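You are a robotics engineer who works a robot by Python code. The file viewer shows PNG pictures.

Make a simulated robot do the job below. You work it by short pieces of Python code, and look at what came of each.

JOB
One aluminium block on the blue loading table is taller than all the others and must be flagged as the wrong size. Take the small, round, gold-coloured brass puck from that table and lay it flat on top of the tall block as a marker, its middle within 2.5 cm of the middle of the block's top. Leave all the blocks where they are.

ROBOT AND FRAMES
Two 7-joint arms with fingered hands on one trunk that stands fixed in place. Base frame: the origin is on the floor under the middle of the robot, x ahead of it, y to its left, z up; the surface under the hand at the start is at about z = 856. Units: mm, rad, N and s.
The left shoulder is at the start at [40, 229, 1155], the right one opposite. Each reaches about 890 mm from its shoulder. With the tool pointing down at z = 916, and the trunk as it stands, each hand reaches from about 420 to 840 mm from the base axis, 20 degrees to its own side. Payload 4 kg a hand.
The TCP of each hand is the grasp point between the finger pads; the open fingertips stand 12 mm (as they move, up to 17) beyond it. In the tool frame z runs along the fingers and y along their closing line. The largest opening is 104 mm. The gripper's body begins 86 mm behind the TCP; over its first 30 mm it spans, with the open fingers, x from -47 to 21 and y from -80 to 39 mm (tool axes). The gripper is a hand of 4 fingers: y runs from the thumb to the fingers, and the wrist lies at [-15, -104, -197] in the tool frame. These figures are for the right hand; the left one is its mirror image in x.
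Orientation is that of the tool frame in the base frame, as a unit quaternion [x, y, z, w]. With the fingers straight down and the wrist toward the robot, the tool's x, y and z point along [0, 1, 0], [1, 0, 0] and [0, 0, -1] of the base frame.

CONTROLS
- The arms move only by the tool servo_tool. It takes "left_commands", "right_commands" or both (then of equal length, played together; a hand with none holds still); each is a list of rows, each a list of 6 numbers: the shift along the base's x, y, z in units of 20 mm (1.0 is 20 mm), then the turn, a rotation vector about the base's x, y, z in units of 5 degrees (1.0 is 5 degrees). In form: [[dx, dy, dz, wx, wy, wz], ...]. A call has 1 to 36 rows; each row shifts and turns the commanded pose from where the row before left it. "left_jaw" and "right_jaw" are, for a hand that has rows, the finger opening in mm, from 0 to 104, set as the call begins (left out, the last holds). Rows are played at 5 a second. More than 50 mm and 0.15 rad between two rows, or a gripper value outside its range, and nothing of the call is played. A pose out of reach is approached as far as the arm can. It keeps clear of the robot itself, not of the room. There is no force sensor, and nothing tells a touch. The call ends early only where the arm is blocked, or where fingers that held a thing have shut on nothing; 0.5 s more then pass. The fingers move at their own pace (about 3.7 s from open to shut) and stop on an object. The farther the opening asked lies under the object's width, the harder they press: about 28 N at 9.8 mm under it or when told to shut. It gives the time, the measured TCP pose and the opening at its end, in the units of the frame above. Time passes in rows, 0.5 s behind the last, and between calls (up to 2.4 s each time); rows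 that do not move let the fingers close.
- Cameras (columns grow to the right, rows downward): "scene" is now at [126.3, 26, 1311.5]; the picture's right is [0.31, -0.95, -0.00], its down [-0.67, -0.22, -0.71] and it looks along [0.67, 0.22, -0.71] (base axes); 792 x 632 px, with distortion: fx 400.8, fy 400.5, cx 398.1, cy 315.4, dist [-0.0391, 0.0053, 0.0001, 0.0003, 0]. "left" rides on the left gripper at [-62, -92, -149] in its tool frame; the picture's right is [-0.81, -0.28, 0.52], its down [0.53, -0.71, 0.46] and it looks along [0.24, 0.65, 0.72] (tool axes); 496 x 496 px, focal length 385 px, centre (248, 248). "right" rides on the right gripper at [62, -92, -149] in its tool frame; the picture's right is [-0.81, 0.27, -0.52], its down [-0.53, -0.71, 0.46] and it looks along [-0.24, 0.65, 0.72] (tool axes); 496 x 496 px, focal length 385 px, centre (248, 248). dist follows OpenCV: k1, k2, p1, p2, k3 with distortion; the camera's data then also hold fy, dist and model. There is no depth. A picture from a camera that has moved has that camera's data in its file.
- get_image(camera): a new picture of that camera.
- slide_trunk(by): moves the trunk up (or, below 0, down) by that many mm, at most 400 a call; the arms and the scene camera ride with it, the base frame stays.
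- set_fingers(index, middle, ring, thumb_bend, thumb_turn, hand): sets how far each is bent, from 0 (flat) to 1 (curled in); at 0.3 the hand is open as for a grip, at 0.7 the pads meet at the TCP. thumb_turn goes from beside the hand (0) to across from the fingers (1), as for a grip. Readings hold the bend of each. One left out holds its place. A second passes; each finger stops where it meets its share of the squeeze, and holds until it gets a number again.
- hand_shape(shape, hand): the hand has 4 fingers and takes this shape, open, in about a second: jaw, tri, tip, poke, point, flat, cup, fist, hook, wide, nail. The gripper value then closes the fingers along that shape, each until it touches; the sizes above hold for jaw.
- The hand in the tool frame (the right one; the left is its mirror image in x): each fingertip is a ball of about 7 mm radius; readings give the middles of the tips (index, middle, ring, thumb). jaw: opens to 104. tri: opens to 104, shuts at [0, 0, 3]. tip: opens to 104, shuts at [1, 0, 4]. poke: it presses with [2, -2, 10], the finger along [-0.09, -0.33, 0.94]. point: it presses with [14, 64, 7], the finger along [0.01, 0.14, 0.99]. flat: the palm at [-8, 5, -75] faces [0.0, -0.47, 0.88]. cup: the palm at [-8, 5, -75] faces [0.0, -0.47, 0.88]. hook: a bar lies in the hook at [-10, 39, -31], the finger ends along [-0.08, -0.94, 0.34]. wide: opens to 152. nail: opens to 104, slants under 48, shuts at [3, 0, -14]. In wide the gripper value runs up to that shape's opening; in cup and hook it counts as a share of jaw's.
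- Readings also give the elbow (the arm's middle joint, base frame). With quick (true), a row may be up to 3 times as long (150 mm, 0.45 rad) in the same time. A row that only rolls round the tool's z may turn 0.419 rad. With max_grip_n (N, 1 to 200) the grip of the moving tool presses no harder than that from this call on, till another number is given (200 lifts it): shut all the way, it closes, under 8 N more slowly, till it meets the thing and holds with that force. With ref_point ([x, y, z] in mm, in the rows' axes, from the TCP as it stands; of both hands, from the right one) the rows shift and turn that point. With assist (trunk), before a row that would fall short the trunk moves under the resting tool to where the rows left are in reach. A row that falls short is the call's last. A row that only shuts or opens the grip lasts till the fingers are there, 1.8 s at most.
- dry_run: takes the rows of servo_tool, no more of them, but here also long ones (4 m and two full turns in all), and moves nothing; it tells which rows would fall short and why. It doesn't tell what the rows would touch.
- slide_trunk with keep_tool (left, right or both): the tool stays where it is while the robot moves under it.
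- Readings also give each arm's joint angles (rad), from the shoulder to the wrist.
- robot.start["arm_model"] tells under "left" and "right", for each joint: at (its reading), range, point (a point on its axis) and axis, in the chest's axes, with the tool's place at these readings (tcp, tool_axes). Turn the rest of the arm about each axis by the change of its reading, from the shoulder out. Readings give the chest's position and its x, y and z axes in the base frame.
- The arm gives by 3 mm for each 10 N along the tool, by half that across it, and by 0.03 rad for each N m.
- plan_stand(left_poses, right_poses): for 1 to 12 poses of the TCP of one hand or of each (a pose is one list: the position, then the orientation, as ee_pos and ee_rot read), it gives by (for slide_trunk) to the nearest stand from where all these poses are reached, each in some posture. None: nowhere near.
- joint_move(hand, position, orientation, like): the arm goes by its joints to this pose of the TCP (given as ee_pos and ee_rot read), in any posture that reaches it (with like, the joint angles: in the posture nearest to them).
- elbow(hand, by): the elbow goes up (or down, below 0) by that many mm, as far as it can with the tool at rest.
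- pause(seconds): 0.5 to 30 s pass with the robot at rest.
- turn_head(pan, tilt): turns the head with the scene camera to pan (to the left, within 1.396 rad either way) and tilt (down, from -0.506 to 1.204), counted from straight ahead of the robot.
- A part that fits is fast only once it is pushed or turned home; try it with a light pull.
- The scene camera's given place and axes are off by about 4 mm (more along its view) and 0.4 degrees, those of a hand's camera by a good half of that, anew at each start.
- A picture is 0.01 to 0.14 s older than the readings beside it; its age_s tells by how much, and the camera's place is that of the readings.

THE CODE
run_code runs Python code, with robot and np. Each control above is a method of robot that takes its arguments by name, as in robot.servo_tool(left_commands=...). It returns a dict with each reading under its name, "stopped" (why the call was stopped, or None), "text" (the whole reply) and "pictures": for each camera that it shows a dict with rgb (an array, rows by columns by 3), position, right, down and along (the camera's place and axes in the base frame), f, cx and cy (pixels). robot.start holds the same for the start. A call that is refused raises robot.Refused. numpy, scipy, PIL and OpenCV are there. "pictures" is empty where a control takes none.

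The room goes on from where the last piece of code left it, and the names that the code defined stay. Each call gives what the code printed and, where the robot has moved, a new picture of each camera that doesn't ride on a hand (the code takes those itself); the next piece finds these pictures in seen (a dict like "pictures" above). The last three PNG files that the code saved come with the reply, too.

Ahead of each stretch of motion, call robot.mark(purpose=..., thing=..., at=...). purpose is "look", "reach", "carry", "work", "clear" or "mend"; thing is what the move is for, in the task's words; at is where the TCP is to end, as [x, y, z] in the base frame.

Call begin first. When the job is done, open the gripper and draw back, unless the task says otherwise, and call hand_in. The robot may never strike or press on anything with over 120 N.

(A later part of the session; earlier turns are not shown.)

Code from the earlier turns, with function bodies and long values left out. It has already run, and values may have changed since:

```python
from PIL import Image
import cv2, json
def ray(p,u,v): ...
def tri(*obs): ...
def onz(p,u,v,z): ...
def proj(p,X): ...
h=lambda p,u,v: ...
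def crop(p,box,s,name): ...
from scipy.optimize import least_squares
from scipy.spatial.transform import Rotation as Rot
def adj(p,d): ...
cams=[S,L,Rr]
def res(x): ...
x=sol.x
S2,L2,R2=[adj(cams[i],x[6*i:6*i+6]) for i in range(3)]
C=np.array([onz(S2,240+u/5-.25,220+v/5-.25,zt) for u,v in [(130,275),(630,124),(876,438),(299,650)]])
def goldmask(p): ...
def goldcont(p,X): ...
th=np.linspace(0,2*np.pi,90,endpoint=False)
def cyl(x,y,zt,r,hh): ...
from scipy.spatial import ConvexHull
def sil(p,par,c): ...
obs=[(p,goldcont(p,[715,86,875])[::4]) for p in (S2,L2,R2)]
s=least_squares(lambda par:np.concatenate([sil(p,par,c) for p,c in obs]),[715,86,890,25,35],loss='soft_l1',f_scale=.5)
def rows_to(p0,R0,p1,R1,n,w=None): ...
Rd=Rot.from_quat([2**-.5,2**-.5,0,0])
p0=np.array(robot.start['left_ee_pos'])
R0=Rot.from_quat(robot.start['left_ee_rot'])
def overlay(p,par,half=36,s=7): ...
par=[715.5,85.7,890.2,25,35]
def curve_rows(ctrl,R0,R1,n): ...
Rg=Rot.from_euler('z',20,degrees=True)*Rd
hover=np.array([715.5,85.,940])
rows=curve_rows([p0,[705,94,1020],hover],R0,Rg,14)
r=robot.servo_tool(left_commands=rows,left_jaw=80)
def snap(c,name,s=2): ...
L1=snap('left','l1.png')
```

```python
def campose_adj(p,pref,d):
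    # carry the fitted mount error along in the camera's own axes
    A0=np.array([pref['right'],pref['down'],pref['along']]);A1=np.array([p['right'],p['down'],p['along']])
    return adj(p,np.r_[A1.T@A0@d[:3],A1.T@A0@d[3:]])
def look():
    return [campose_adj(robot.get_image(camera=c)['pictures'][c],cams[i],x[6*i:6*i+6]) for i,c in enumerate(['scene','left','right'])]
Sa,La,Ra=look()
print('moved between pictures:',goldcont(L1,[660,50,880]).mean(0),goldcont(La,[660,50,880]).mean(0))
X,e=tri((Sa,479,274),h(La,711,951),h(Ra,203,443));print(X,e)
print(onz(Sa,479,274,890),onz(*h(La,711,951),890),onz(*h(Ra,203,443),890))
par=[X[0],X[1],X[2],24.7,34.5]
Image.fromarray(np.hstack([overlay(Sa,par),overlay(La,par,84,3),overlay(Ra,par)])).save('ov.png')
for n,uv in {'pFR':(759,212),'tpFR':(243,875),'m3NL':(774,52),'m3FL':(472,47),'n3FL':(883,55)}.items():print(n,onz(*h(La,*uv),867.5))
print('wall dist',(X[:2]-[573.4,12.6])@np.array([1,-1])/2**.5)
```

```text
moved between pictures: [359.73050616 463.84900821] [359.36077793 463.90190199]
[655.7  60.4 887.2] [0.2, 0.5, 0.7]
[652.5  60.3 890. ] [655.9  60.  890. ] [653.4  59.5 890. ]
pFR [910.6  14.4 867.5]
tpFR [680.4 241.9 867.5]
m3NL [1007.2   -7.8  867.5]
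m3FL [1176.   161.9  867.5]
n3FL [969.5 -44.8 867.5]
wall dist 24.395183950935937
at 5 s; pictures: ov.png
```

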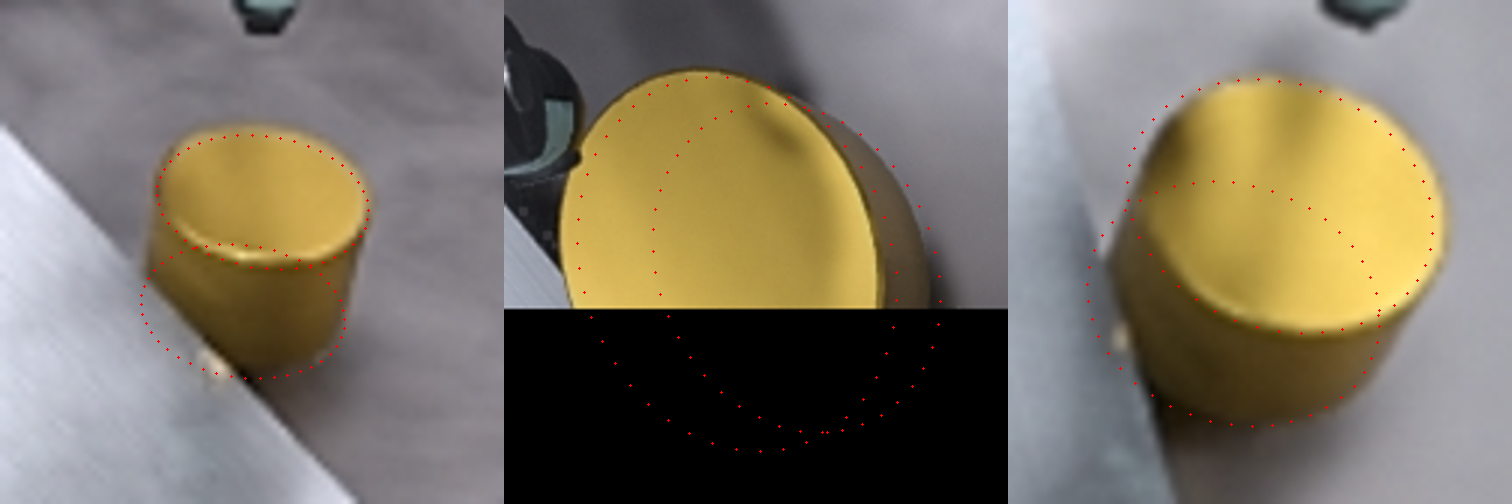

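```python
Rg2=Rot.from_euler('z',40,degrees=True)*Rd
pc=np.array(r['left_ee_pos']);Rc=Rot.from_quat(r['left_ee_rot'])
hover2=np.array([656,60,915.])
lrows=curve_rows([pc,[662,62.5,936],hover2],Rc,Rg2,7)
pr=np.array(r['right_ee_pos'])
rrows=rows_to(pr,Rd,pr+[0,-110,0],Rd,7,[2,4,4.5,4,3,1.5,.5])
d=robot.dry_run(left_commands=lrows,right_commands=rrows);print(d['text'])
if d['text'].count('short')==0:
    robot.mark(purpose='reach',thing='brass puck',at=[656,60,879])
    r=robot.servo_tool(left_commands=lrows,right_commands=rrows);print(r['stopped'],r['text'])
    Sa,La,Ra=look()
    par=[656,60,890,24.7,34.5]
    Image.fromarray(np.hstack([overlay(Sa,par),overlay(La,par,84,3),overlay(Ra,par)])).save('ov.png')
    Image.fromarray(np.hstack([La['rgb'],Ra['rgb']]).astype(np.uint8)).save('lr.png')
```

```text
every row is in reach
left fingertips at the last pose, as now bent (base frame): [[697.0, 83.0, 911.0], [686.0, 97.0, 911.0], [634.0, 74.0, 970.0], [619.0, 29.0, 912.0]]
right fingertips at the last pose, as now bent (base frame): [[541.0, -150.0, 1143.0], [542.0, -167.0, 1142.0], [542.0, -184.0, 1146.0], [424.0, -156.0, 1143.0]]
None time: 7.4
left_ee_pos: [655.0, 61.0, 916.5]
left_ee_rot: [0.421, 0.907, 0.002, 0.0]
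left_grip_width: 79.1
left_shape: tri
left_bend: [0.39, 0.4, 0.95, 0.4, 0.99]
left_fingertips: [[-8.8, 47.2, 3.9], [8.3, 46.7, 3.5], [25.4, -6.6, -55.5], [0.7, -47.9, 3.9]]
left_joint angles: [1.335, 0.192, -1.302, 1.321, 0.621, -1.812, 1.644]
left_elbow: [375.8, 265.6, 1082.7]
right_ee_pos: [483.1, -155.5, 1145.3]
right_ee_rot: [0.707, 0.707, 0.0, 0.0]
right_grip_width: 103.6
right_shape: jaw
right_bend: [0.3, 0.3, 0.3, 0.3, 0.97]
right_fingertips: [[5.8, 58.0, 2.8], [-10.8, 59.0, 4.9], [-27.7, 58.1, -0.4], [0.1, -59.1, 2.1]]
right_joint angles: [1.892, 0.813, -1.309, 2.112, -1.763, 1.702, -1.887]
right_elbow: [282.0, -456.9, 1241.2]
left joints allow a turn about the tool's z of: [2.443, -0.873]
right joints allow a turn about the tool's z of: [5.411, -0.873]
trunk travel left (down, up): [-361.0, 146.0]
chest position: [17.2, 0.6, 1153.9]
chest axes: [[0.9999, 0.0, -0.0137], [0.0, 1.0, 0.0], [0.0137, 0.0, 0.9999]]
head pan, tilt: [0.319, 0.775]
at 7 s; pictures: scene, ov.png, lr.png
```

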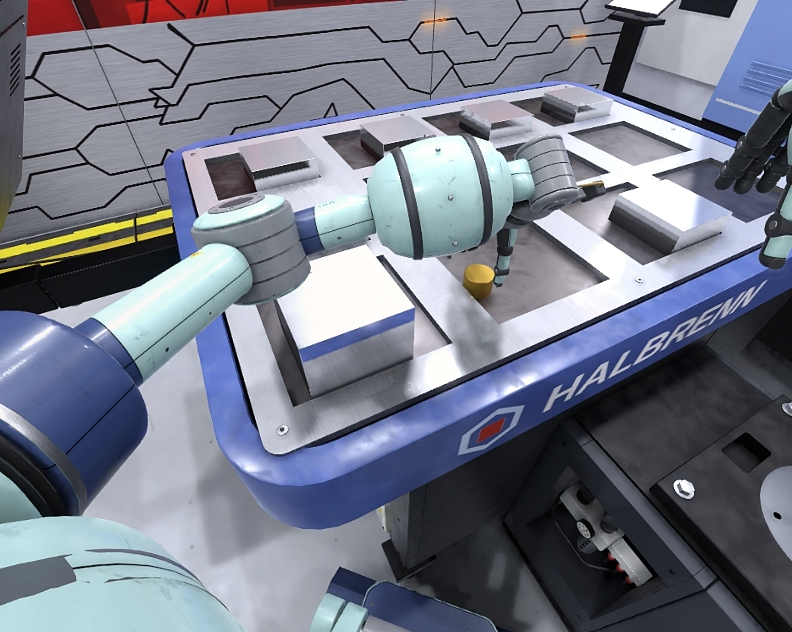

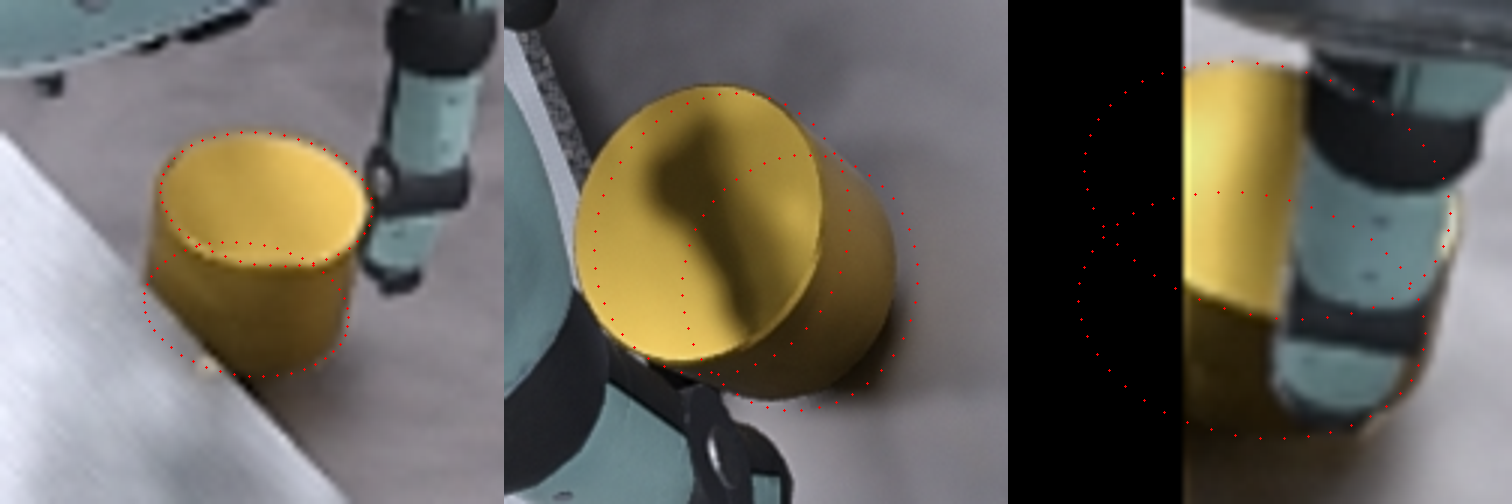

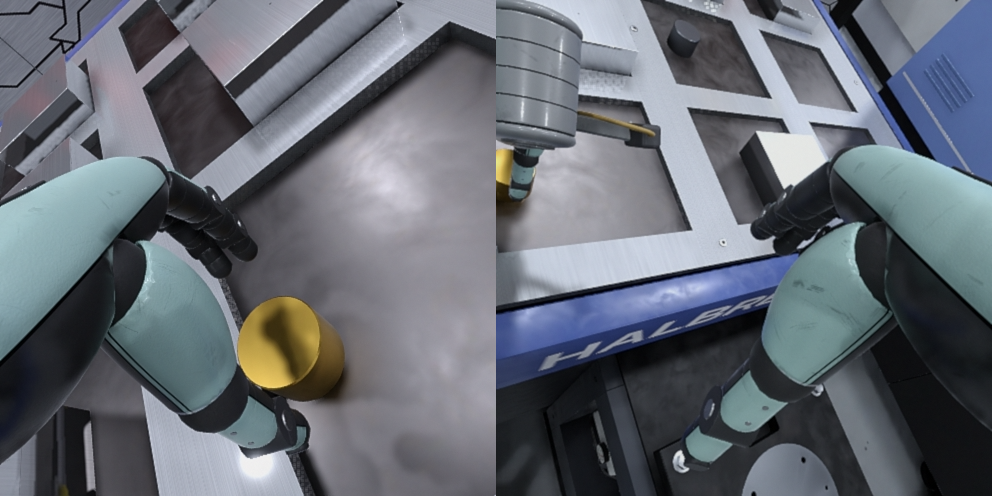

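```python
Lraw=robot.get_image(camera='left')['pictures']['left']
pc=np.array(r['left_ee_pos']);Rc=Rot.from_quat(r['left_ee_rot'])
tips=pc+Rc.apply(np.array(r['left_fingertips']))
a=cv2.resize(np.array(Lraw['rgb']).astype(np.uint8),None,fx=3,fy=3,interpolation=cv2.INTER_CUBIC)
a=(255*(a/255.)**.7).astype(np.uint8)
for p,col in((Lraw,(0,255,0)),(La,(255,0,0))):
    for t in tips[[0,1,3]]:
        q=proj(p,t)[0];rad=7*385/((t-p['position'])@p['along'])
        cv2.circle(a,tuple(((q+.5)*3-.5).round().astype(int).tolist()),int(rad*3),col,1)
Image.fromarray(a).save('tips.png')
for nm,p in(('raw',Lraw),('adj',La)):
    c=goldcont(p,[656,60,880])[::4]
    s=least_squares(lambda q:sil(p,[q[0],q[1],q[2],25,q[3]],c),[656,60,890,35],loss='cauchy',f_scale=.5)
    print(nm,s.x.round(1),np.median(abs(s.fun)), Rc.inv().apply(s.x[:3]-pc).round(1))
    s=least_squares(lambda q:sil(p,[q[0],q[1],890,q[2],q[3]],c),[656,60,25,35],loss='cauchy',f_scale=.5)
    print(nm,s.x.round(1),np.median(abs(s.fun)))
print(Rc.inv().apply(Lraw['position']-pc))
```

```text
raw [654.8  63.5 887.3  34.8] 0.7128742653740119 [ 2.   1.3 29.2]
raw [654.3  61.8  24.6  34.3] 0.7128709211800128
adj [658.8  71.9 881.1  43.6] 0.812442030120792 [ 5.8  9.8 35.4]
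adj [657.   65.1  24.7  35.2] 0.7917379885114997
[ -61.7028681   -92.53397    -150.14086873]
at 7 s; pictures: tips.png
```

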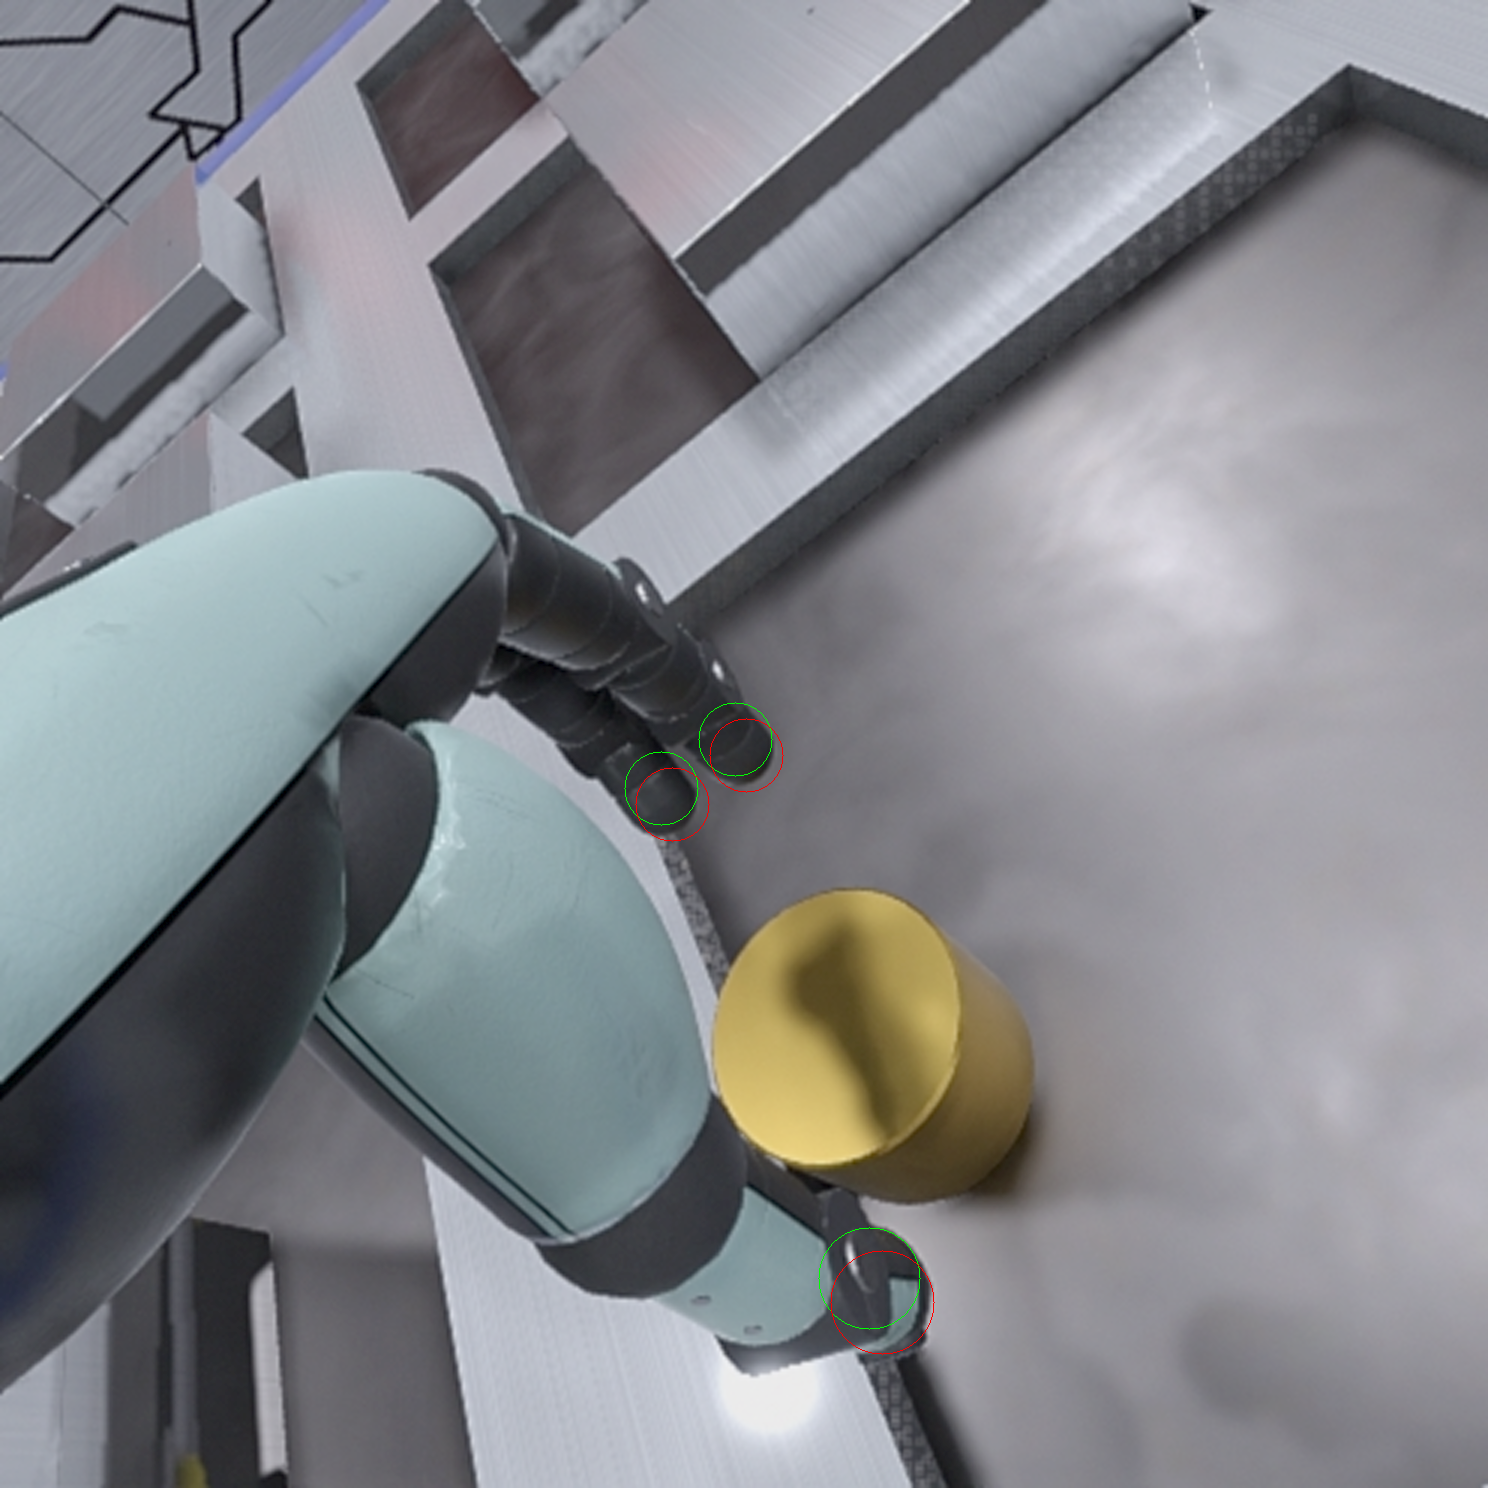

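```python
g=np.array([655.3,62.3,878.])
robot.mark(purpose='reach',thing='brass puck',at=g.tolist())
r=robot.servo_tool(left_commands=rows_to(pc,Rg2,g,Rg2,4,[3,4,3,1.5]),left_jaw=70);print(r['stopped'],r['left_ee_pos'],r['left_grip_width'],r['left_elbow'])
Lb=robot.get_image(camera='left')['pictures']['left']
c=goldcont(Lb,[655,62,880])[::4]
s=least_squares(lambda q:sil(Lb,[q[0],q[1],889,24.8,34.5],c),[655,62],loss='cauchy',f_scale=.5);print(s.x)
if r['stopped'] is None and np.linalg.norm(s.x-g[:2])<6:
    r=robot.servo_tool(left_commands=[[0]*6],left_jaw=30);print(r['stopped'],r['text'])
Lg=snap('left','lg.png')
```

```text
None [655.3, 60.0, 876.6] 69.4 [371.4, 261.9, 1061.1]
[653.56351756  60.56436814]
None time: 10.1
left_ee_pos: [655.3, 60.3, 876.4]
left_ee_rot: [0.421, 0.907, 0.002, 0.0]
left_grip_width: 37.9
left_shape: tri
left_bend: [0.53, 0.54, 0.98, 0.55, 1.0]
left_fingertips: [[-8.7, 28.3, 4.0], [9.1, 27.6, 3.6], [25.3, -7.3, -59.5], [0.5, -27.5, 3.0]]
left_joint angles: [1.274, 0.188, -1.323, 1.299, 0.576, -1.758, 1.665]
left_elbow: [371.4, 261.9, 1061.1]
right_ee_pos: [483.3, -155.3, 1145.2]
right_ee_rot: [0.707, 0.707, 0.0, 0.0]
right_grip_width: 103.6
right_shape: jaw
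right_bend: [0.3, 0.3, 0.3, 0.3, 0.97]
right_fingertips: [[5.8, 58.0, 2.8], [-10.8, 59.0, 4.9], [-27.7, 58.1, -0.4], [0.1, -59.1, 2.1]]
right_joint angles: [1.892, 0.813, -1.309, 2.112, -1.763, 1.702, -1.887]
right_elbow: [282.0, -456.9, 1241.2]
left joints allow a turn about the tool's z of: [2.443, -0.698]
trunk travel left (down, up): [-361.0, 146.0]
chest position: [17.3, 0.7, 1153.8]
chest axes: [[0.9999, 0.0, -0.0138], [0.0, 1.0, -0.0001], [0.0138, 0.0001, 0.9999]]
head pan, tilt: [0.319, 0.775]
at 10 s; pictures: scene, lg.png
```

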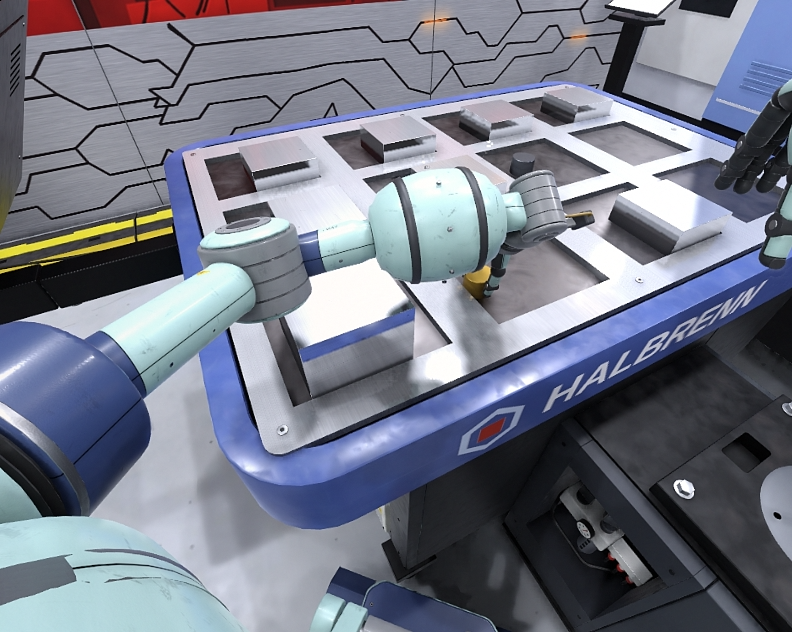

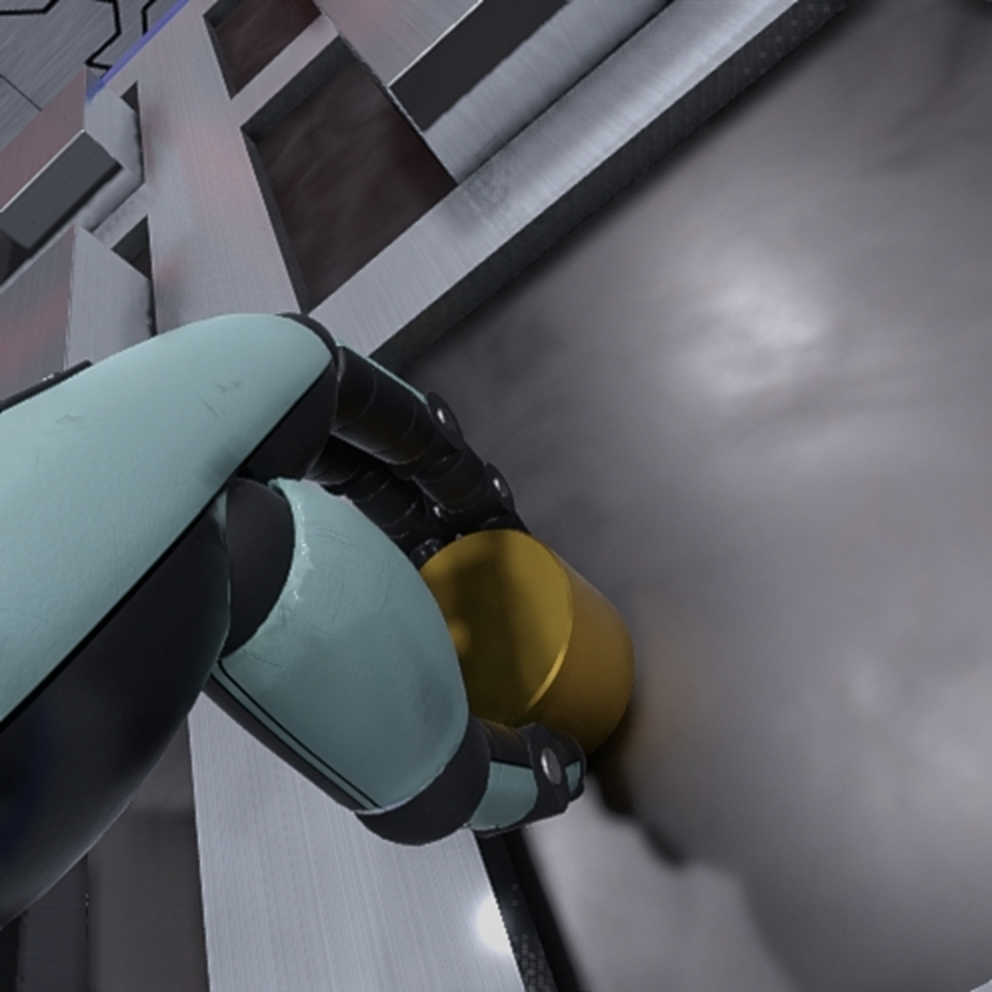

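```python
gp=np.array(r['left_ee_pos'])
robot.mark(purpose='carry',thing='brass puck',at=[474,225,983])
up=gp+[1.5,-1.5,60]
r=robot.servo_tool(left_commands=rows_to(gp,Rg2,up,Rg2,5,[1,2.2,3.2,3.2,2.4]),left_jaw=20);print(r['stopped'],r['text'])
Lu=snap('left','lu.png')
for p,X in((Lg,gp),(Lu,up)):
    c=goldcont(p,X);print(c.min(0),c.max(0))
pc=np.array(r['left_ee_pos'])
for yaw in (0,10,20,30,40):
    Rp=Rot.from_euler('z',yaw,degrees=True)*Rd
    rows=curve_rows([pc,pc+[0,0,120],[500,200,1060],[474,225,1010]],Rg2,Rp,14)+rows_to([474,225,1010],Rp,[474,225,983],Rp,3)+rows_to([474,225,983],Rp,[474,225,1110],Rp,4)
    print(yaw,robot.dry_run(left_commands=rows)['text'])
```

```text
None time: 11.5
left_ee_pos: [657.5, 58.3, 937.3]
left_ee_rot: [0.422, 0.907, 0.001, 0.0]
left_grip_width: 36.9
left_shape: tri
left_bend: [0.54, 0.54, 1.0, 0.55, 1.0]
left_fingertips: [[-8.7, 28.3, 4.0], [9.1, 27.6, 3.6], [23.7, -4.5, -64.7], [0.1, -28.9, 3.7]]
left_joint angles: [1.365, 0.185, -1.283, 1.319, 0.637, -1.84, 1.625]
left_elbow: [380.4, 260.3, 1092.9]
right_ee_pos: [483.6, -155.3, 1145.0]
right_ee_rot: [0.707, 0.707, 0.0, 0.0]
right_grip_width: 103.6
right_shape: jaw
right_bend: [0.3, 0.3, 0.3, 0.3, 0.97]
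right_fingertips: [[5.8, 58.0, 2.8], [-10.8, 59.0, 4.9], [-27.7, 58.1, -0.4], [0.1, -59.1, 2.1]]
right_joint angles: [1.892, 0.813, -1.309, 2.112, -1.765, 1.702, -1.887]
right_elbow: [282.0, -456.9, 1241.2]
left joints allow a turn about the tool's z of: [2.443, -0.873]
trunk travel left (down, up): [-361.0, 146.0]
chest position: [17.4, 0.3, 1154.7]
chest axes: [[0.9999, 0.0, -0.0142], [0.0, 1.0, -0.0001], [0.0142, 0.0001, 0.9999]]
head pan, tilt: [0.319, 0.775]
[209.125 263.625] [317.375 388.125]
[209.375 264.625] [316.875 377.875]
0 every row is in reach
left fingertips at the last pose, as now bent (base frame): [[502.0, 217.0, 1106.0], [502.0, 235.0, 1106.0], [469.0, 251.0, 1175.0], [445.0, 226.0, 1107.0]]
10 every row is in reach
left fingertips at the last pose, as now bent (base frame): [[503.0, 222.0, 1106.0], [500.0, 240.0, 1106.0], [464.0, 250.0, 1175.0], [445.0, 221.0, 1107.0]]
20 every row is in reach
left fingertips at the last pose, as now bent (base frame): [[503.0, 228.0, 1106.0], [497.0, 244.0, 1106.0], [460.0, 248.0, 1175.0], [447.0, 216.0, 1107.0]]
30 every row is in reach
left fingertips at the last pose, as now bent (base frame): [[503.0, 233.0, 1106.0], [493.0, 248.0, 1106.0], [457.0, 245.0, 1175.0], [449.0, 212.0, 1107.0]]
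40 every row is in reach
left fingertips at the last pose, as now bent (base frame): [[501.0, 237.0, 1106.0], [489.0, 251.0, 1106.0], [454.0, 242.0, 1175.0], [452.0, 207.0, 1107.0]]
at 12 s; pictures: scene, lu.png
```

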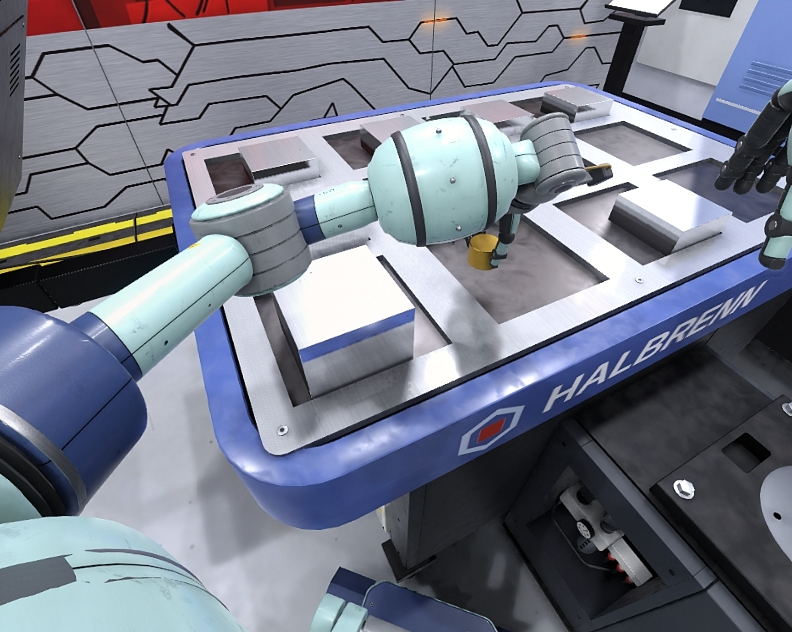

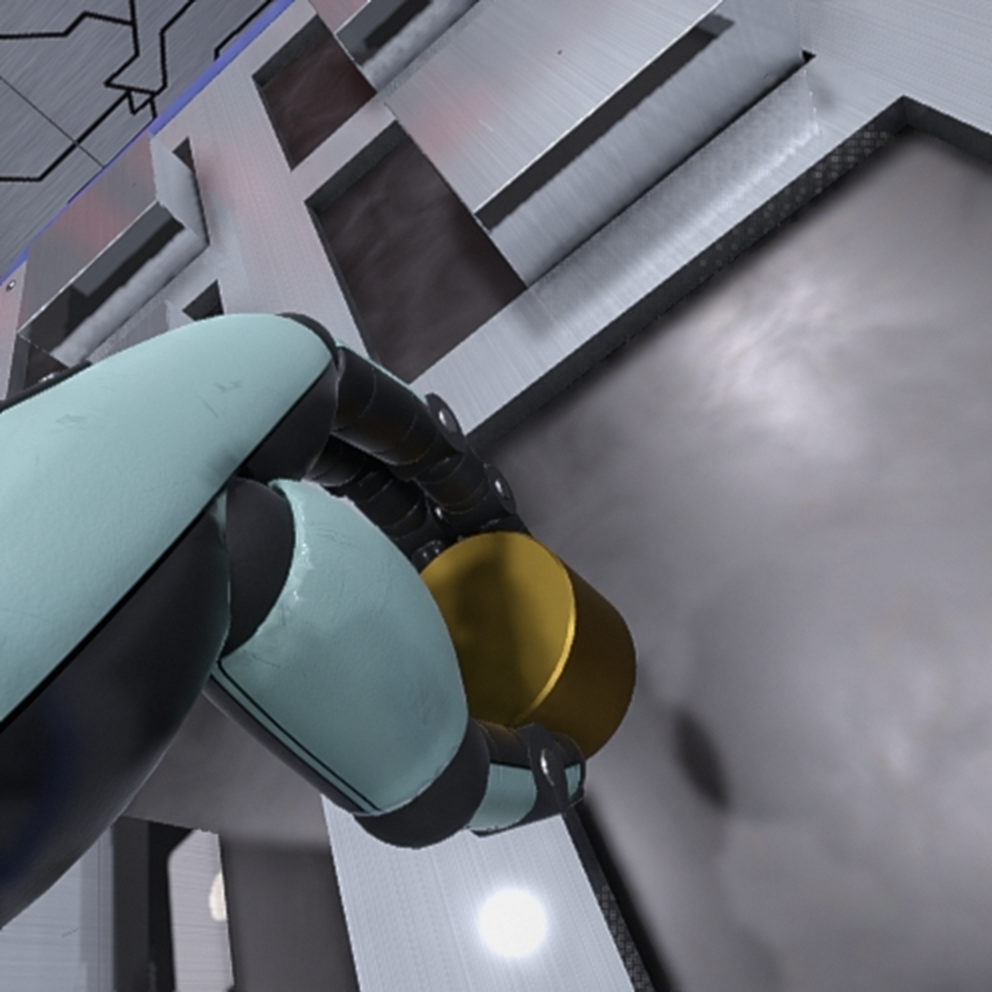

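```python
Rp=Rot.from_euler('z',10,degrees=True)*Rd
above=np.array([474,225,1003.])
robot.mark(purpose='carry',thing='brass puck',at=[474,225,983])
r=robot.servo_tool(left_commands=curve_rows([pc,pc+[0,0,115],[500,200,1055],above],Rg2,Rp,15));print(r['stopped'],r['text'])
Lh=snap('left','lh.png')
Sa,La,Ra=look()
crop(Sa,(250,190,450,400),5,'c1.png')
```

```text
None time: 14.9
left_ee_pos: [473.2, 227.5, 1004.4]
left_ee_rot: [0.641, 0.768, 0.001, 0.001]
left_grip_width: 36.4
left_shape: tri
left_bend: [0.54, 0.54, 1.0, 0.55, 1.0]
left_fingertips: [[-8.7, 28.3, 4.0], [9.1, 27.6, 3.6], [24.9, -3.9, -64.8], [-0.8, -28.8, 3.0]]
left_joint angles: [1.473, 1.045, -1.278, 2.34, 1.021, -1.656, 1.386]
left_elbow: [239.9, 511.5, 1143.3]
right_ee_pos: [485.2, -156.2, 1145.0]
right_ee_rot: [0.707, 0.707, 0.0, 0.0]
right_grip_width: 103.6
right_shape: jaw
right_bend: [0.3, 0.3, 0.3, 0.3, 0.97]
right_fingertips: [[5.8, 58.0, 2.8], [-10.8, 59.0, 4.9], [-27.7, 58.1, -0.4], [0.1, -59.1, 2.1]]
right_joint angles: [1.89, 0.813, -1.309, 2.112, -1.765, 1.7, -1.887]
right_elbow: [278.8, -457.4, 1243.5]
left joints allow a turn about the tool's z of: [4.189, -1.745]
trunk travel left (down, up): [-361.0, 146.0]
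chest position: [17.3, 0.5, 1155.2]
chest axes: [[0.9999, 0.0, -0.0142], [0.0, 1.0, -0.0002], [0.0142, 0.0002, 0.9999]]
head pan, tilt: [0.319, 0.775]
at 15 s; pictures: scene, lh.png, c1.png
```

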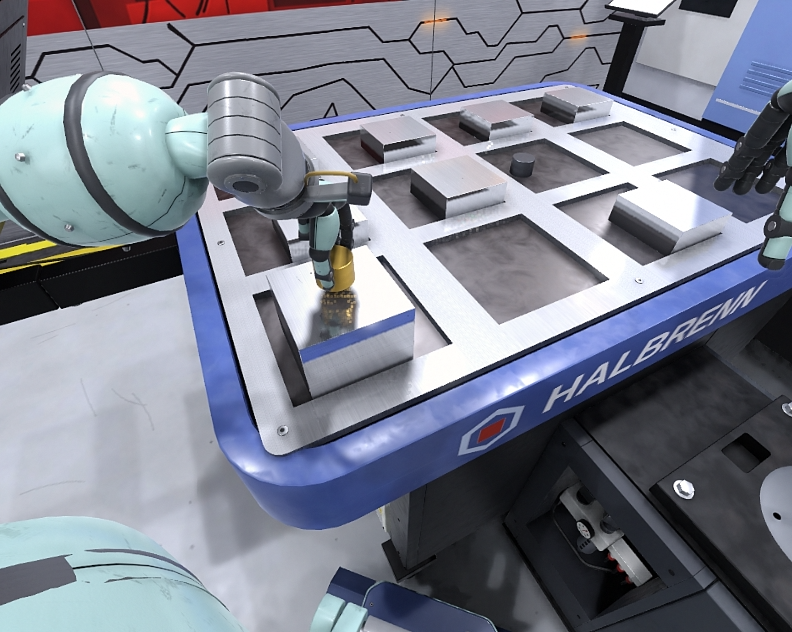

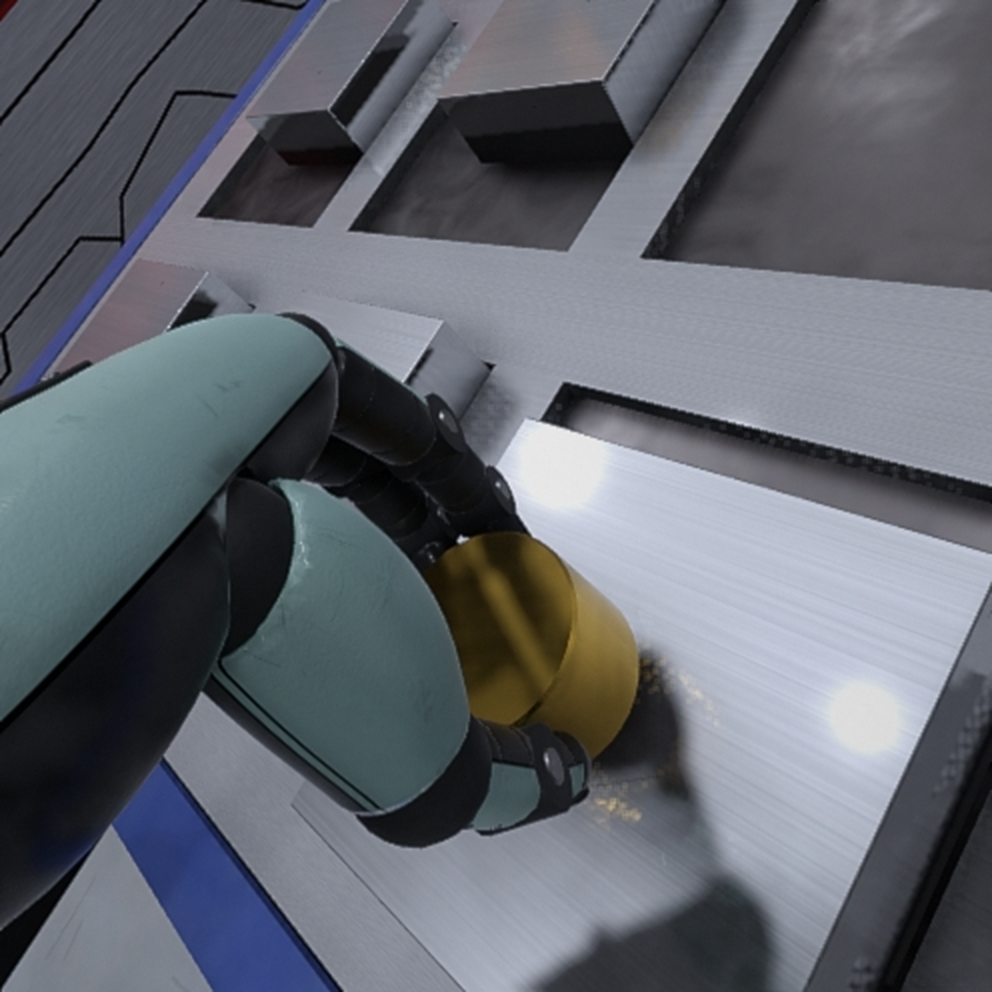

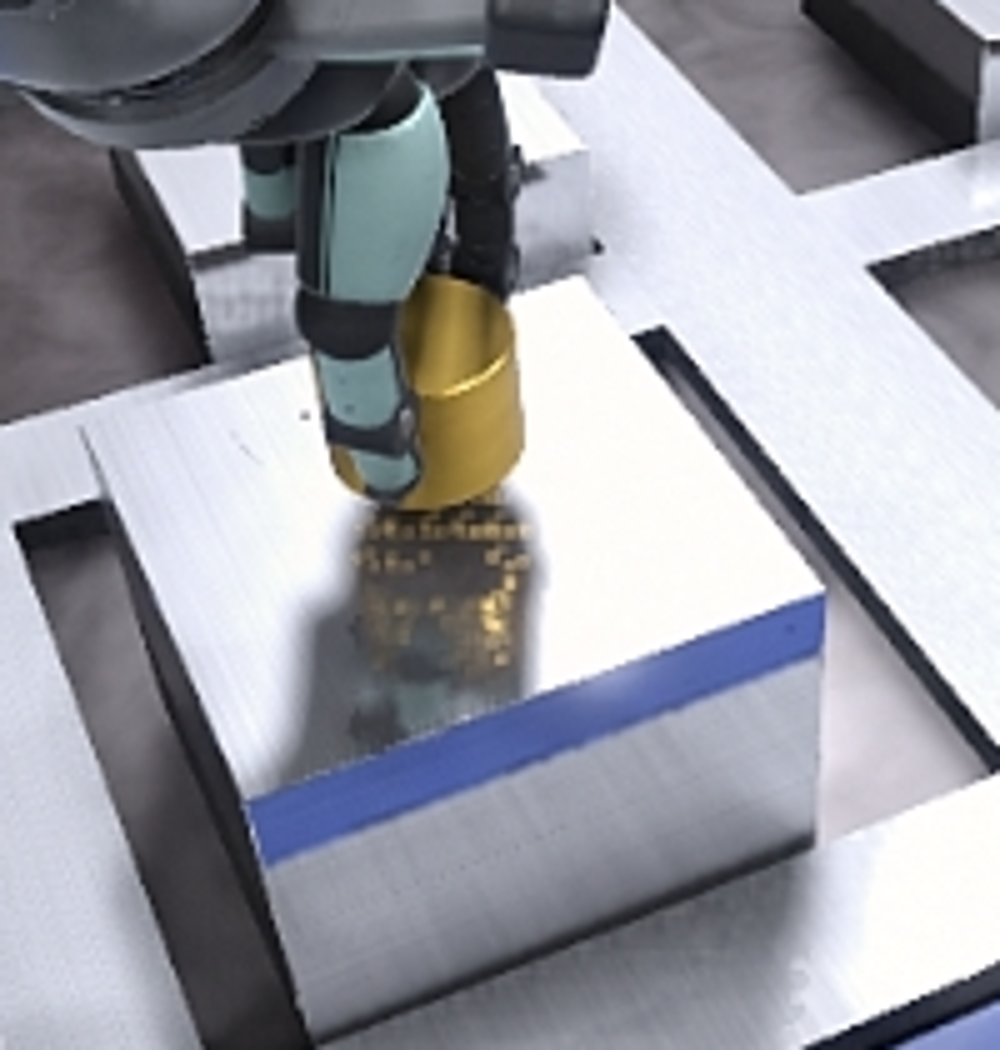

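```python
for nm,p in(('raw',Lh),('adj',La)):
    print(nm,'FR',tri(h(p,526,419),h(Sa,732,490),h(L2,771,532)),'FL',tri(h(p,292,803),h(Sa,532,550),h(L2,679,833)))
    print(onz(*h(p,526,419),961),onz(*h(p,292,803),961),onz(*h(p,990,552),961),onz(*h(p,990,586),961),onz(*h(p,806,990),961))
pc=np.array(r['left_ee_pos']);Rc=Rot.from_quat(r['left_ee_rot'])
def cyl2(q):
    return Rot.from_rotvec([q[3],q[4],0]).apply(cyl(0,0,17.2,24.7,34.4))+q[:3]
def sil2(p,q,c):
    E=ConvexHull(proj(p,cyl2(q))).equations
    return (c@E[:,:2].T+E[:,2]).max(1)
def rim(p,q,c):
    E=ConvexHull(proj(p,cyl2(q)[:90])).equations
    return (c@E[:,:2].T+E[:,2]).max(1)
sc=lambda l:np.array([[250+u/5-.4,190+v/5-.4] for u,v in l])
lc=lambda l:(np.array(l)-.5)/2
ss=sc([(450,276),(490,290),(513,325),(521,390),(523,445),(503,480),(460,503),(420,510),(345,480),(331,455)]);sr=sc([(450,276),(490,290),(513,325),(500,365),(460,388),(420,396)])
ls=lc([(495,532),(540,541),(590,583),(625,620),(639,670),(628,717),(597,755)]);lr=lc([(440,558),(495,532),(540,541),(574,590),(572,640),(553,686),(522,720)])
s=least_squares(lambda q:np.r_[sil2(Sa,q,ss+q[5:7]),rim(Sa,q,sr+q[5:7]),sil2(Lh,q,ls),rim(Lh,q,lr),q[5:7]*.2],np.r_[pc-[0,0,4],0,0,0,0],x_scale='jac')
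q=s.x;print(q[:3].round(1),np.degrees(q[3:5]).round(1),q[5:],np.std(s.fun),'lowest',cyl2(q)[:,2].min())
```

```text
raw FR (array([577.9, 226.2, 961.3]), [1.8, 1.1, 0.8]) FL (array([470.8, 330.3, 962.9]), [1.6, 0.8, 1.2])
[575.8 226.3 961. ] [469.9 332.6 961. ] [472.9 121.1 961. ] [465.4 124.7 961. ] [398.1 191.  961. ]
adj FR (array([578.1, 226.2, 963.1]), [1.0, 0.8, 0.3]) FL (array([471.9, 330.7, 963.2]), [1.3, 1.2, 0.2])
[580.9 228.  961. ] [473.5 334.6 961. ] [477.  121.6 961. ] [469.4 125.1 961. ] [401.4 191.9 961. ]
[472.6 226.4 997.2] [0.  0.7] [-1.45159225  1.31886932] 0.27132566081616 lowest 979.6841182188251
at 15 s; pictures: none, as the robot has not moved
```

```python
robot.mark(purpose='carry',thing='brass puck',at=[474,226,984])
r=robot.servo_tool(left_commands=rows_to(pc,Rp,pc+[0.5,-1,-20.3],Rp,4,[7,7,4,2.3]));print(r['stopped'],r['left_ee_pos'],r['left_ee_rot'],r['left_grip_width'])
Ld=snap('left','ld.png')
Sa,La,Ra=look()
crop(Sa,(250,190,450,400),5,'c1.png')
```

```text
None [474.1, 225.7, 987.0] [0.64, 0.768, 0.002, 0.001] 36.2
at 16 s; pictures: scene, ld.png, c1.png
```

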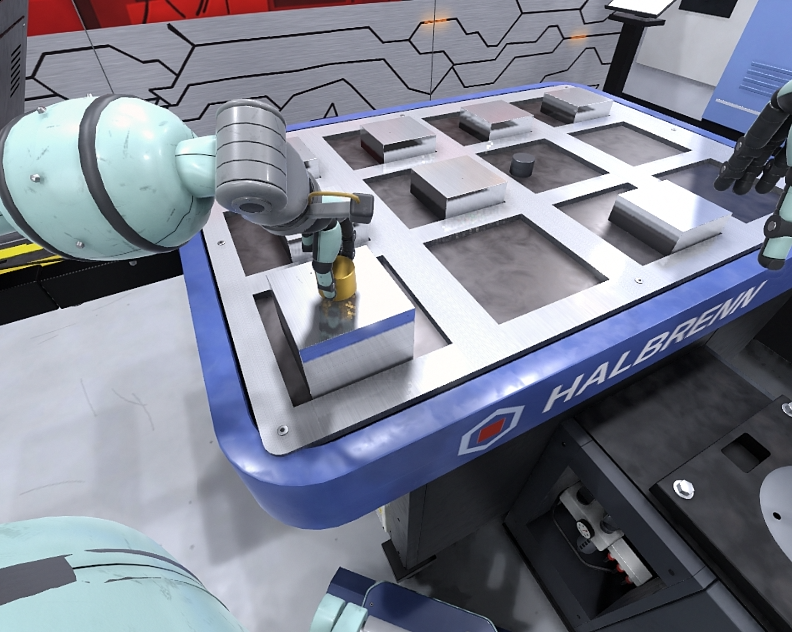

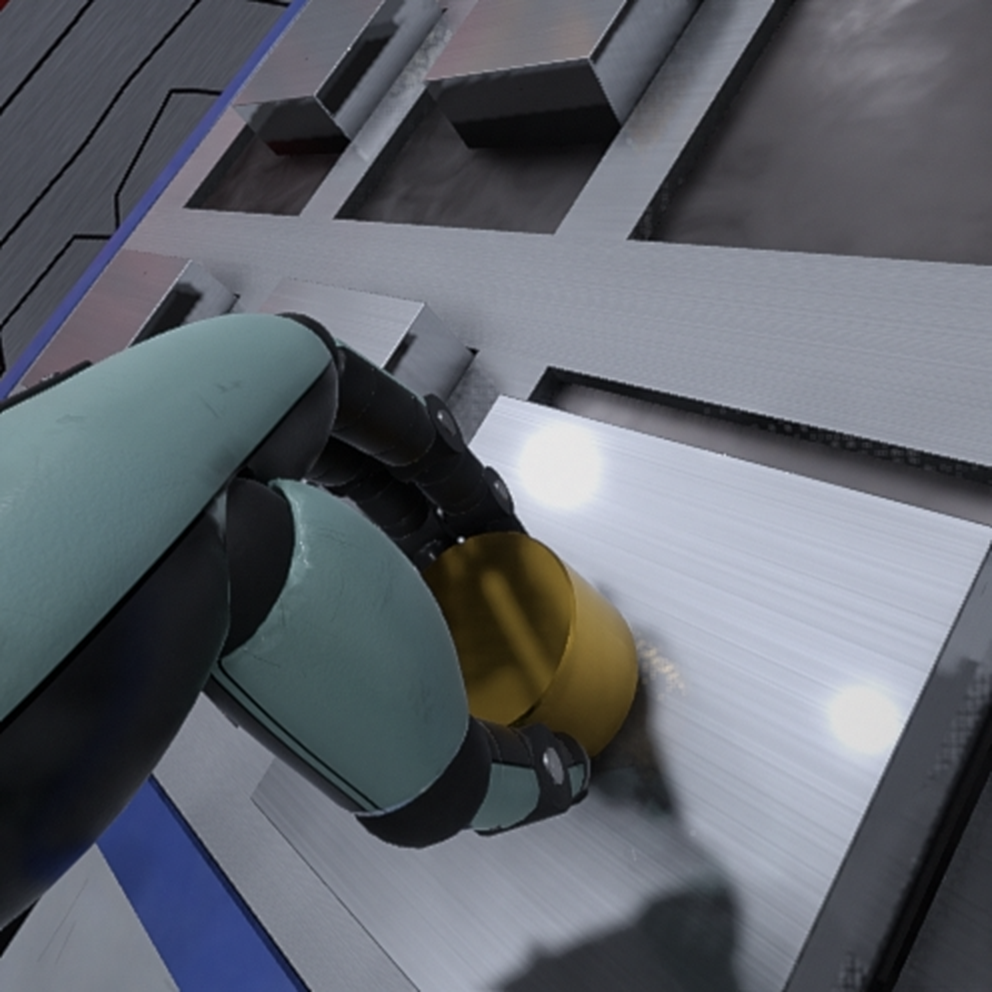

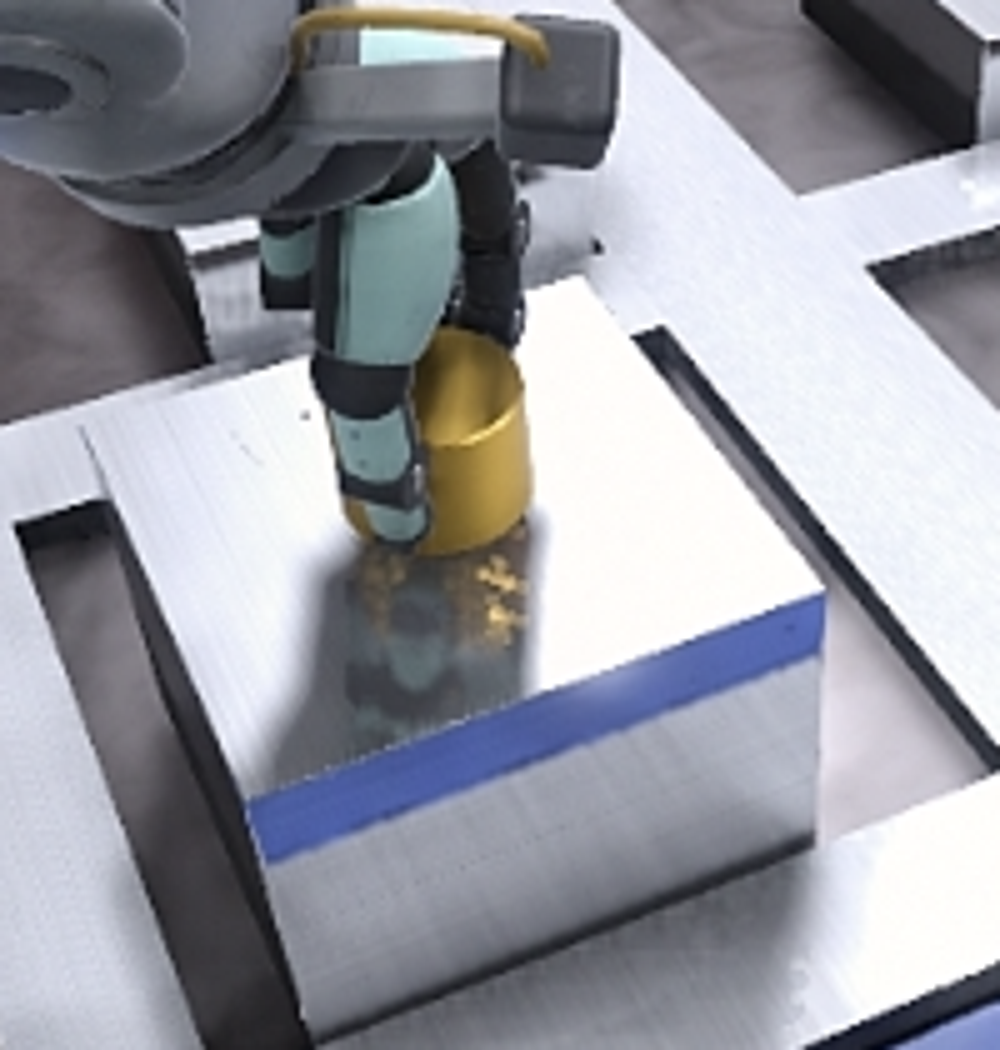

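```python
pc=np.array(r['left_ee_pos'])
robot.mark(purpose='clear',thing='brass puck',at=[474,226,1115])
r=robot.servo_tool(left_commands=[[0]*6],left_jaw=80);print(r['stopped'],r['left_ee_pos'],r['left_grip_width'],r['left_fingertips'])
if r['left_grip_width']>62:
    r=robot.servo_tool(left_commands=rows_to(pc,Rp,pc+[0,0,130],Rp,7,[1,2,3,3.5,3.5,2.5,1.2]));print(r['stopped'],r['left_ee_pos'],r['left_grip_width'])
Le=snap('left','le.png')
Sa,La,Ra=look()
crop(Sa,(240,220,520,420),5,'c1.png')
ob=[(p,goldcont(p,[474,225,979])[::4]) for p in (Sa,Le)]
for p,c in ob:
    s=least_squares(lambda q:sil(p,[q[0],q[1],996,24.8,34.5],c),[474,225],loss='cauchy',f_scale=.7);print(s.x.round(1),'off centre',np.linalg.norm(s.x-C.mean(0)[:2]).round(1))
```

```text
None [473.3, 225.1, 985.7] 78.9 [[-9.2, 48.0, 4.0], [9.6, 46.6, 4.1], [25.1, -7.4, -55.9], [-0.8, -47.9, 2.8]]
None [475.9, 224.8, 1112.7] 78.4
[477.7 225.3] off centre 4.2
[471.7 227.4] off centre 3.2
at 19 s; pictures: scene, le.png, c1.png
```

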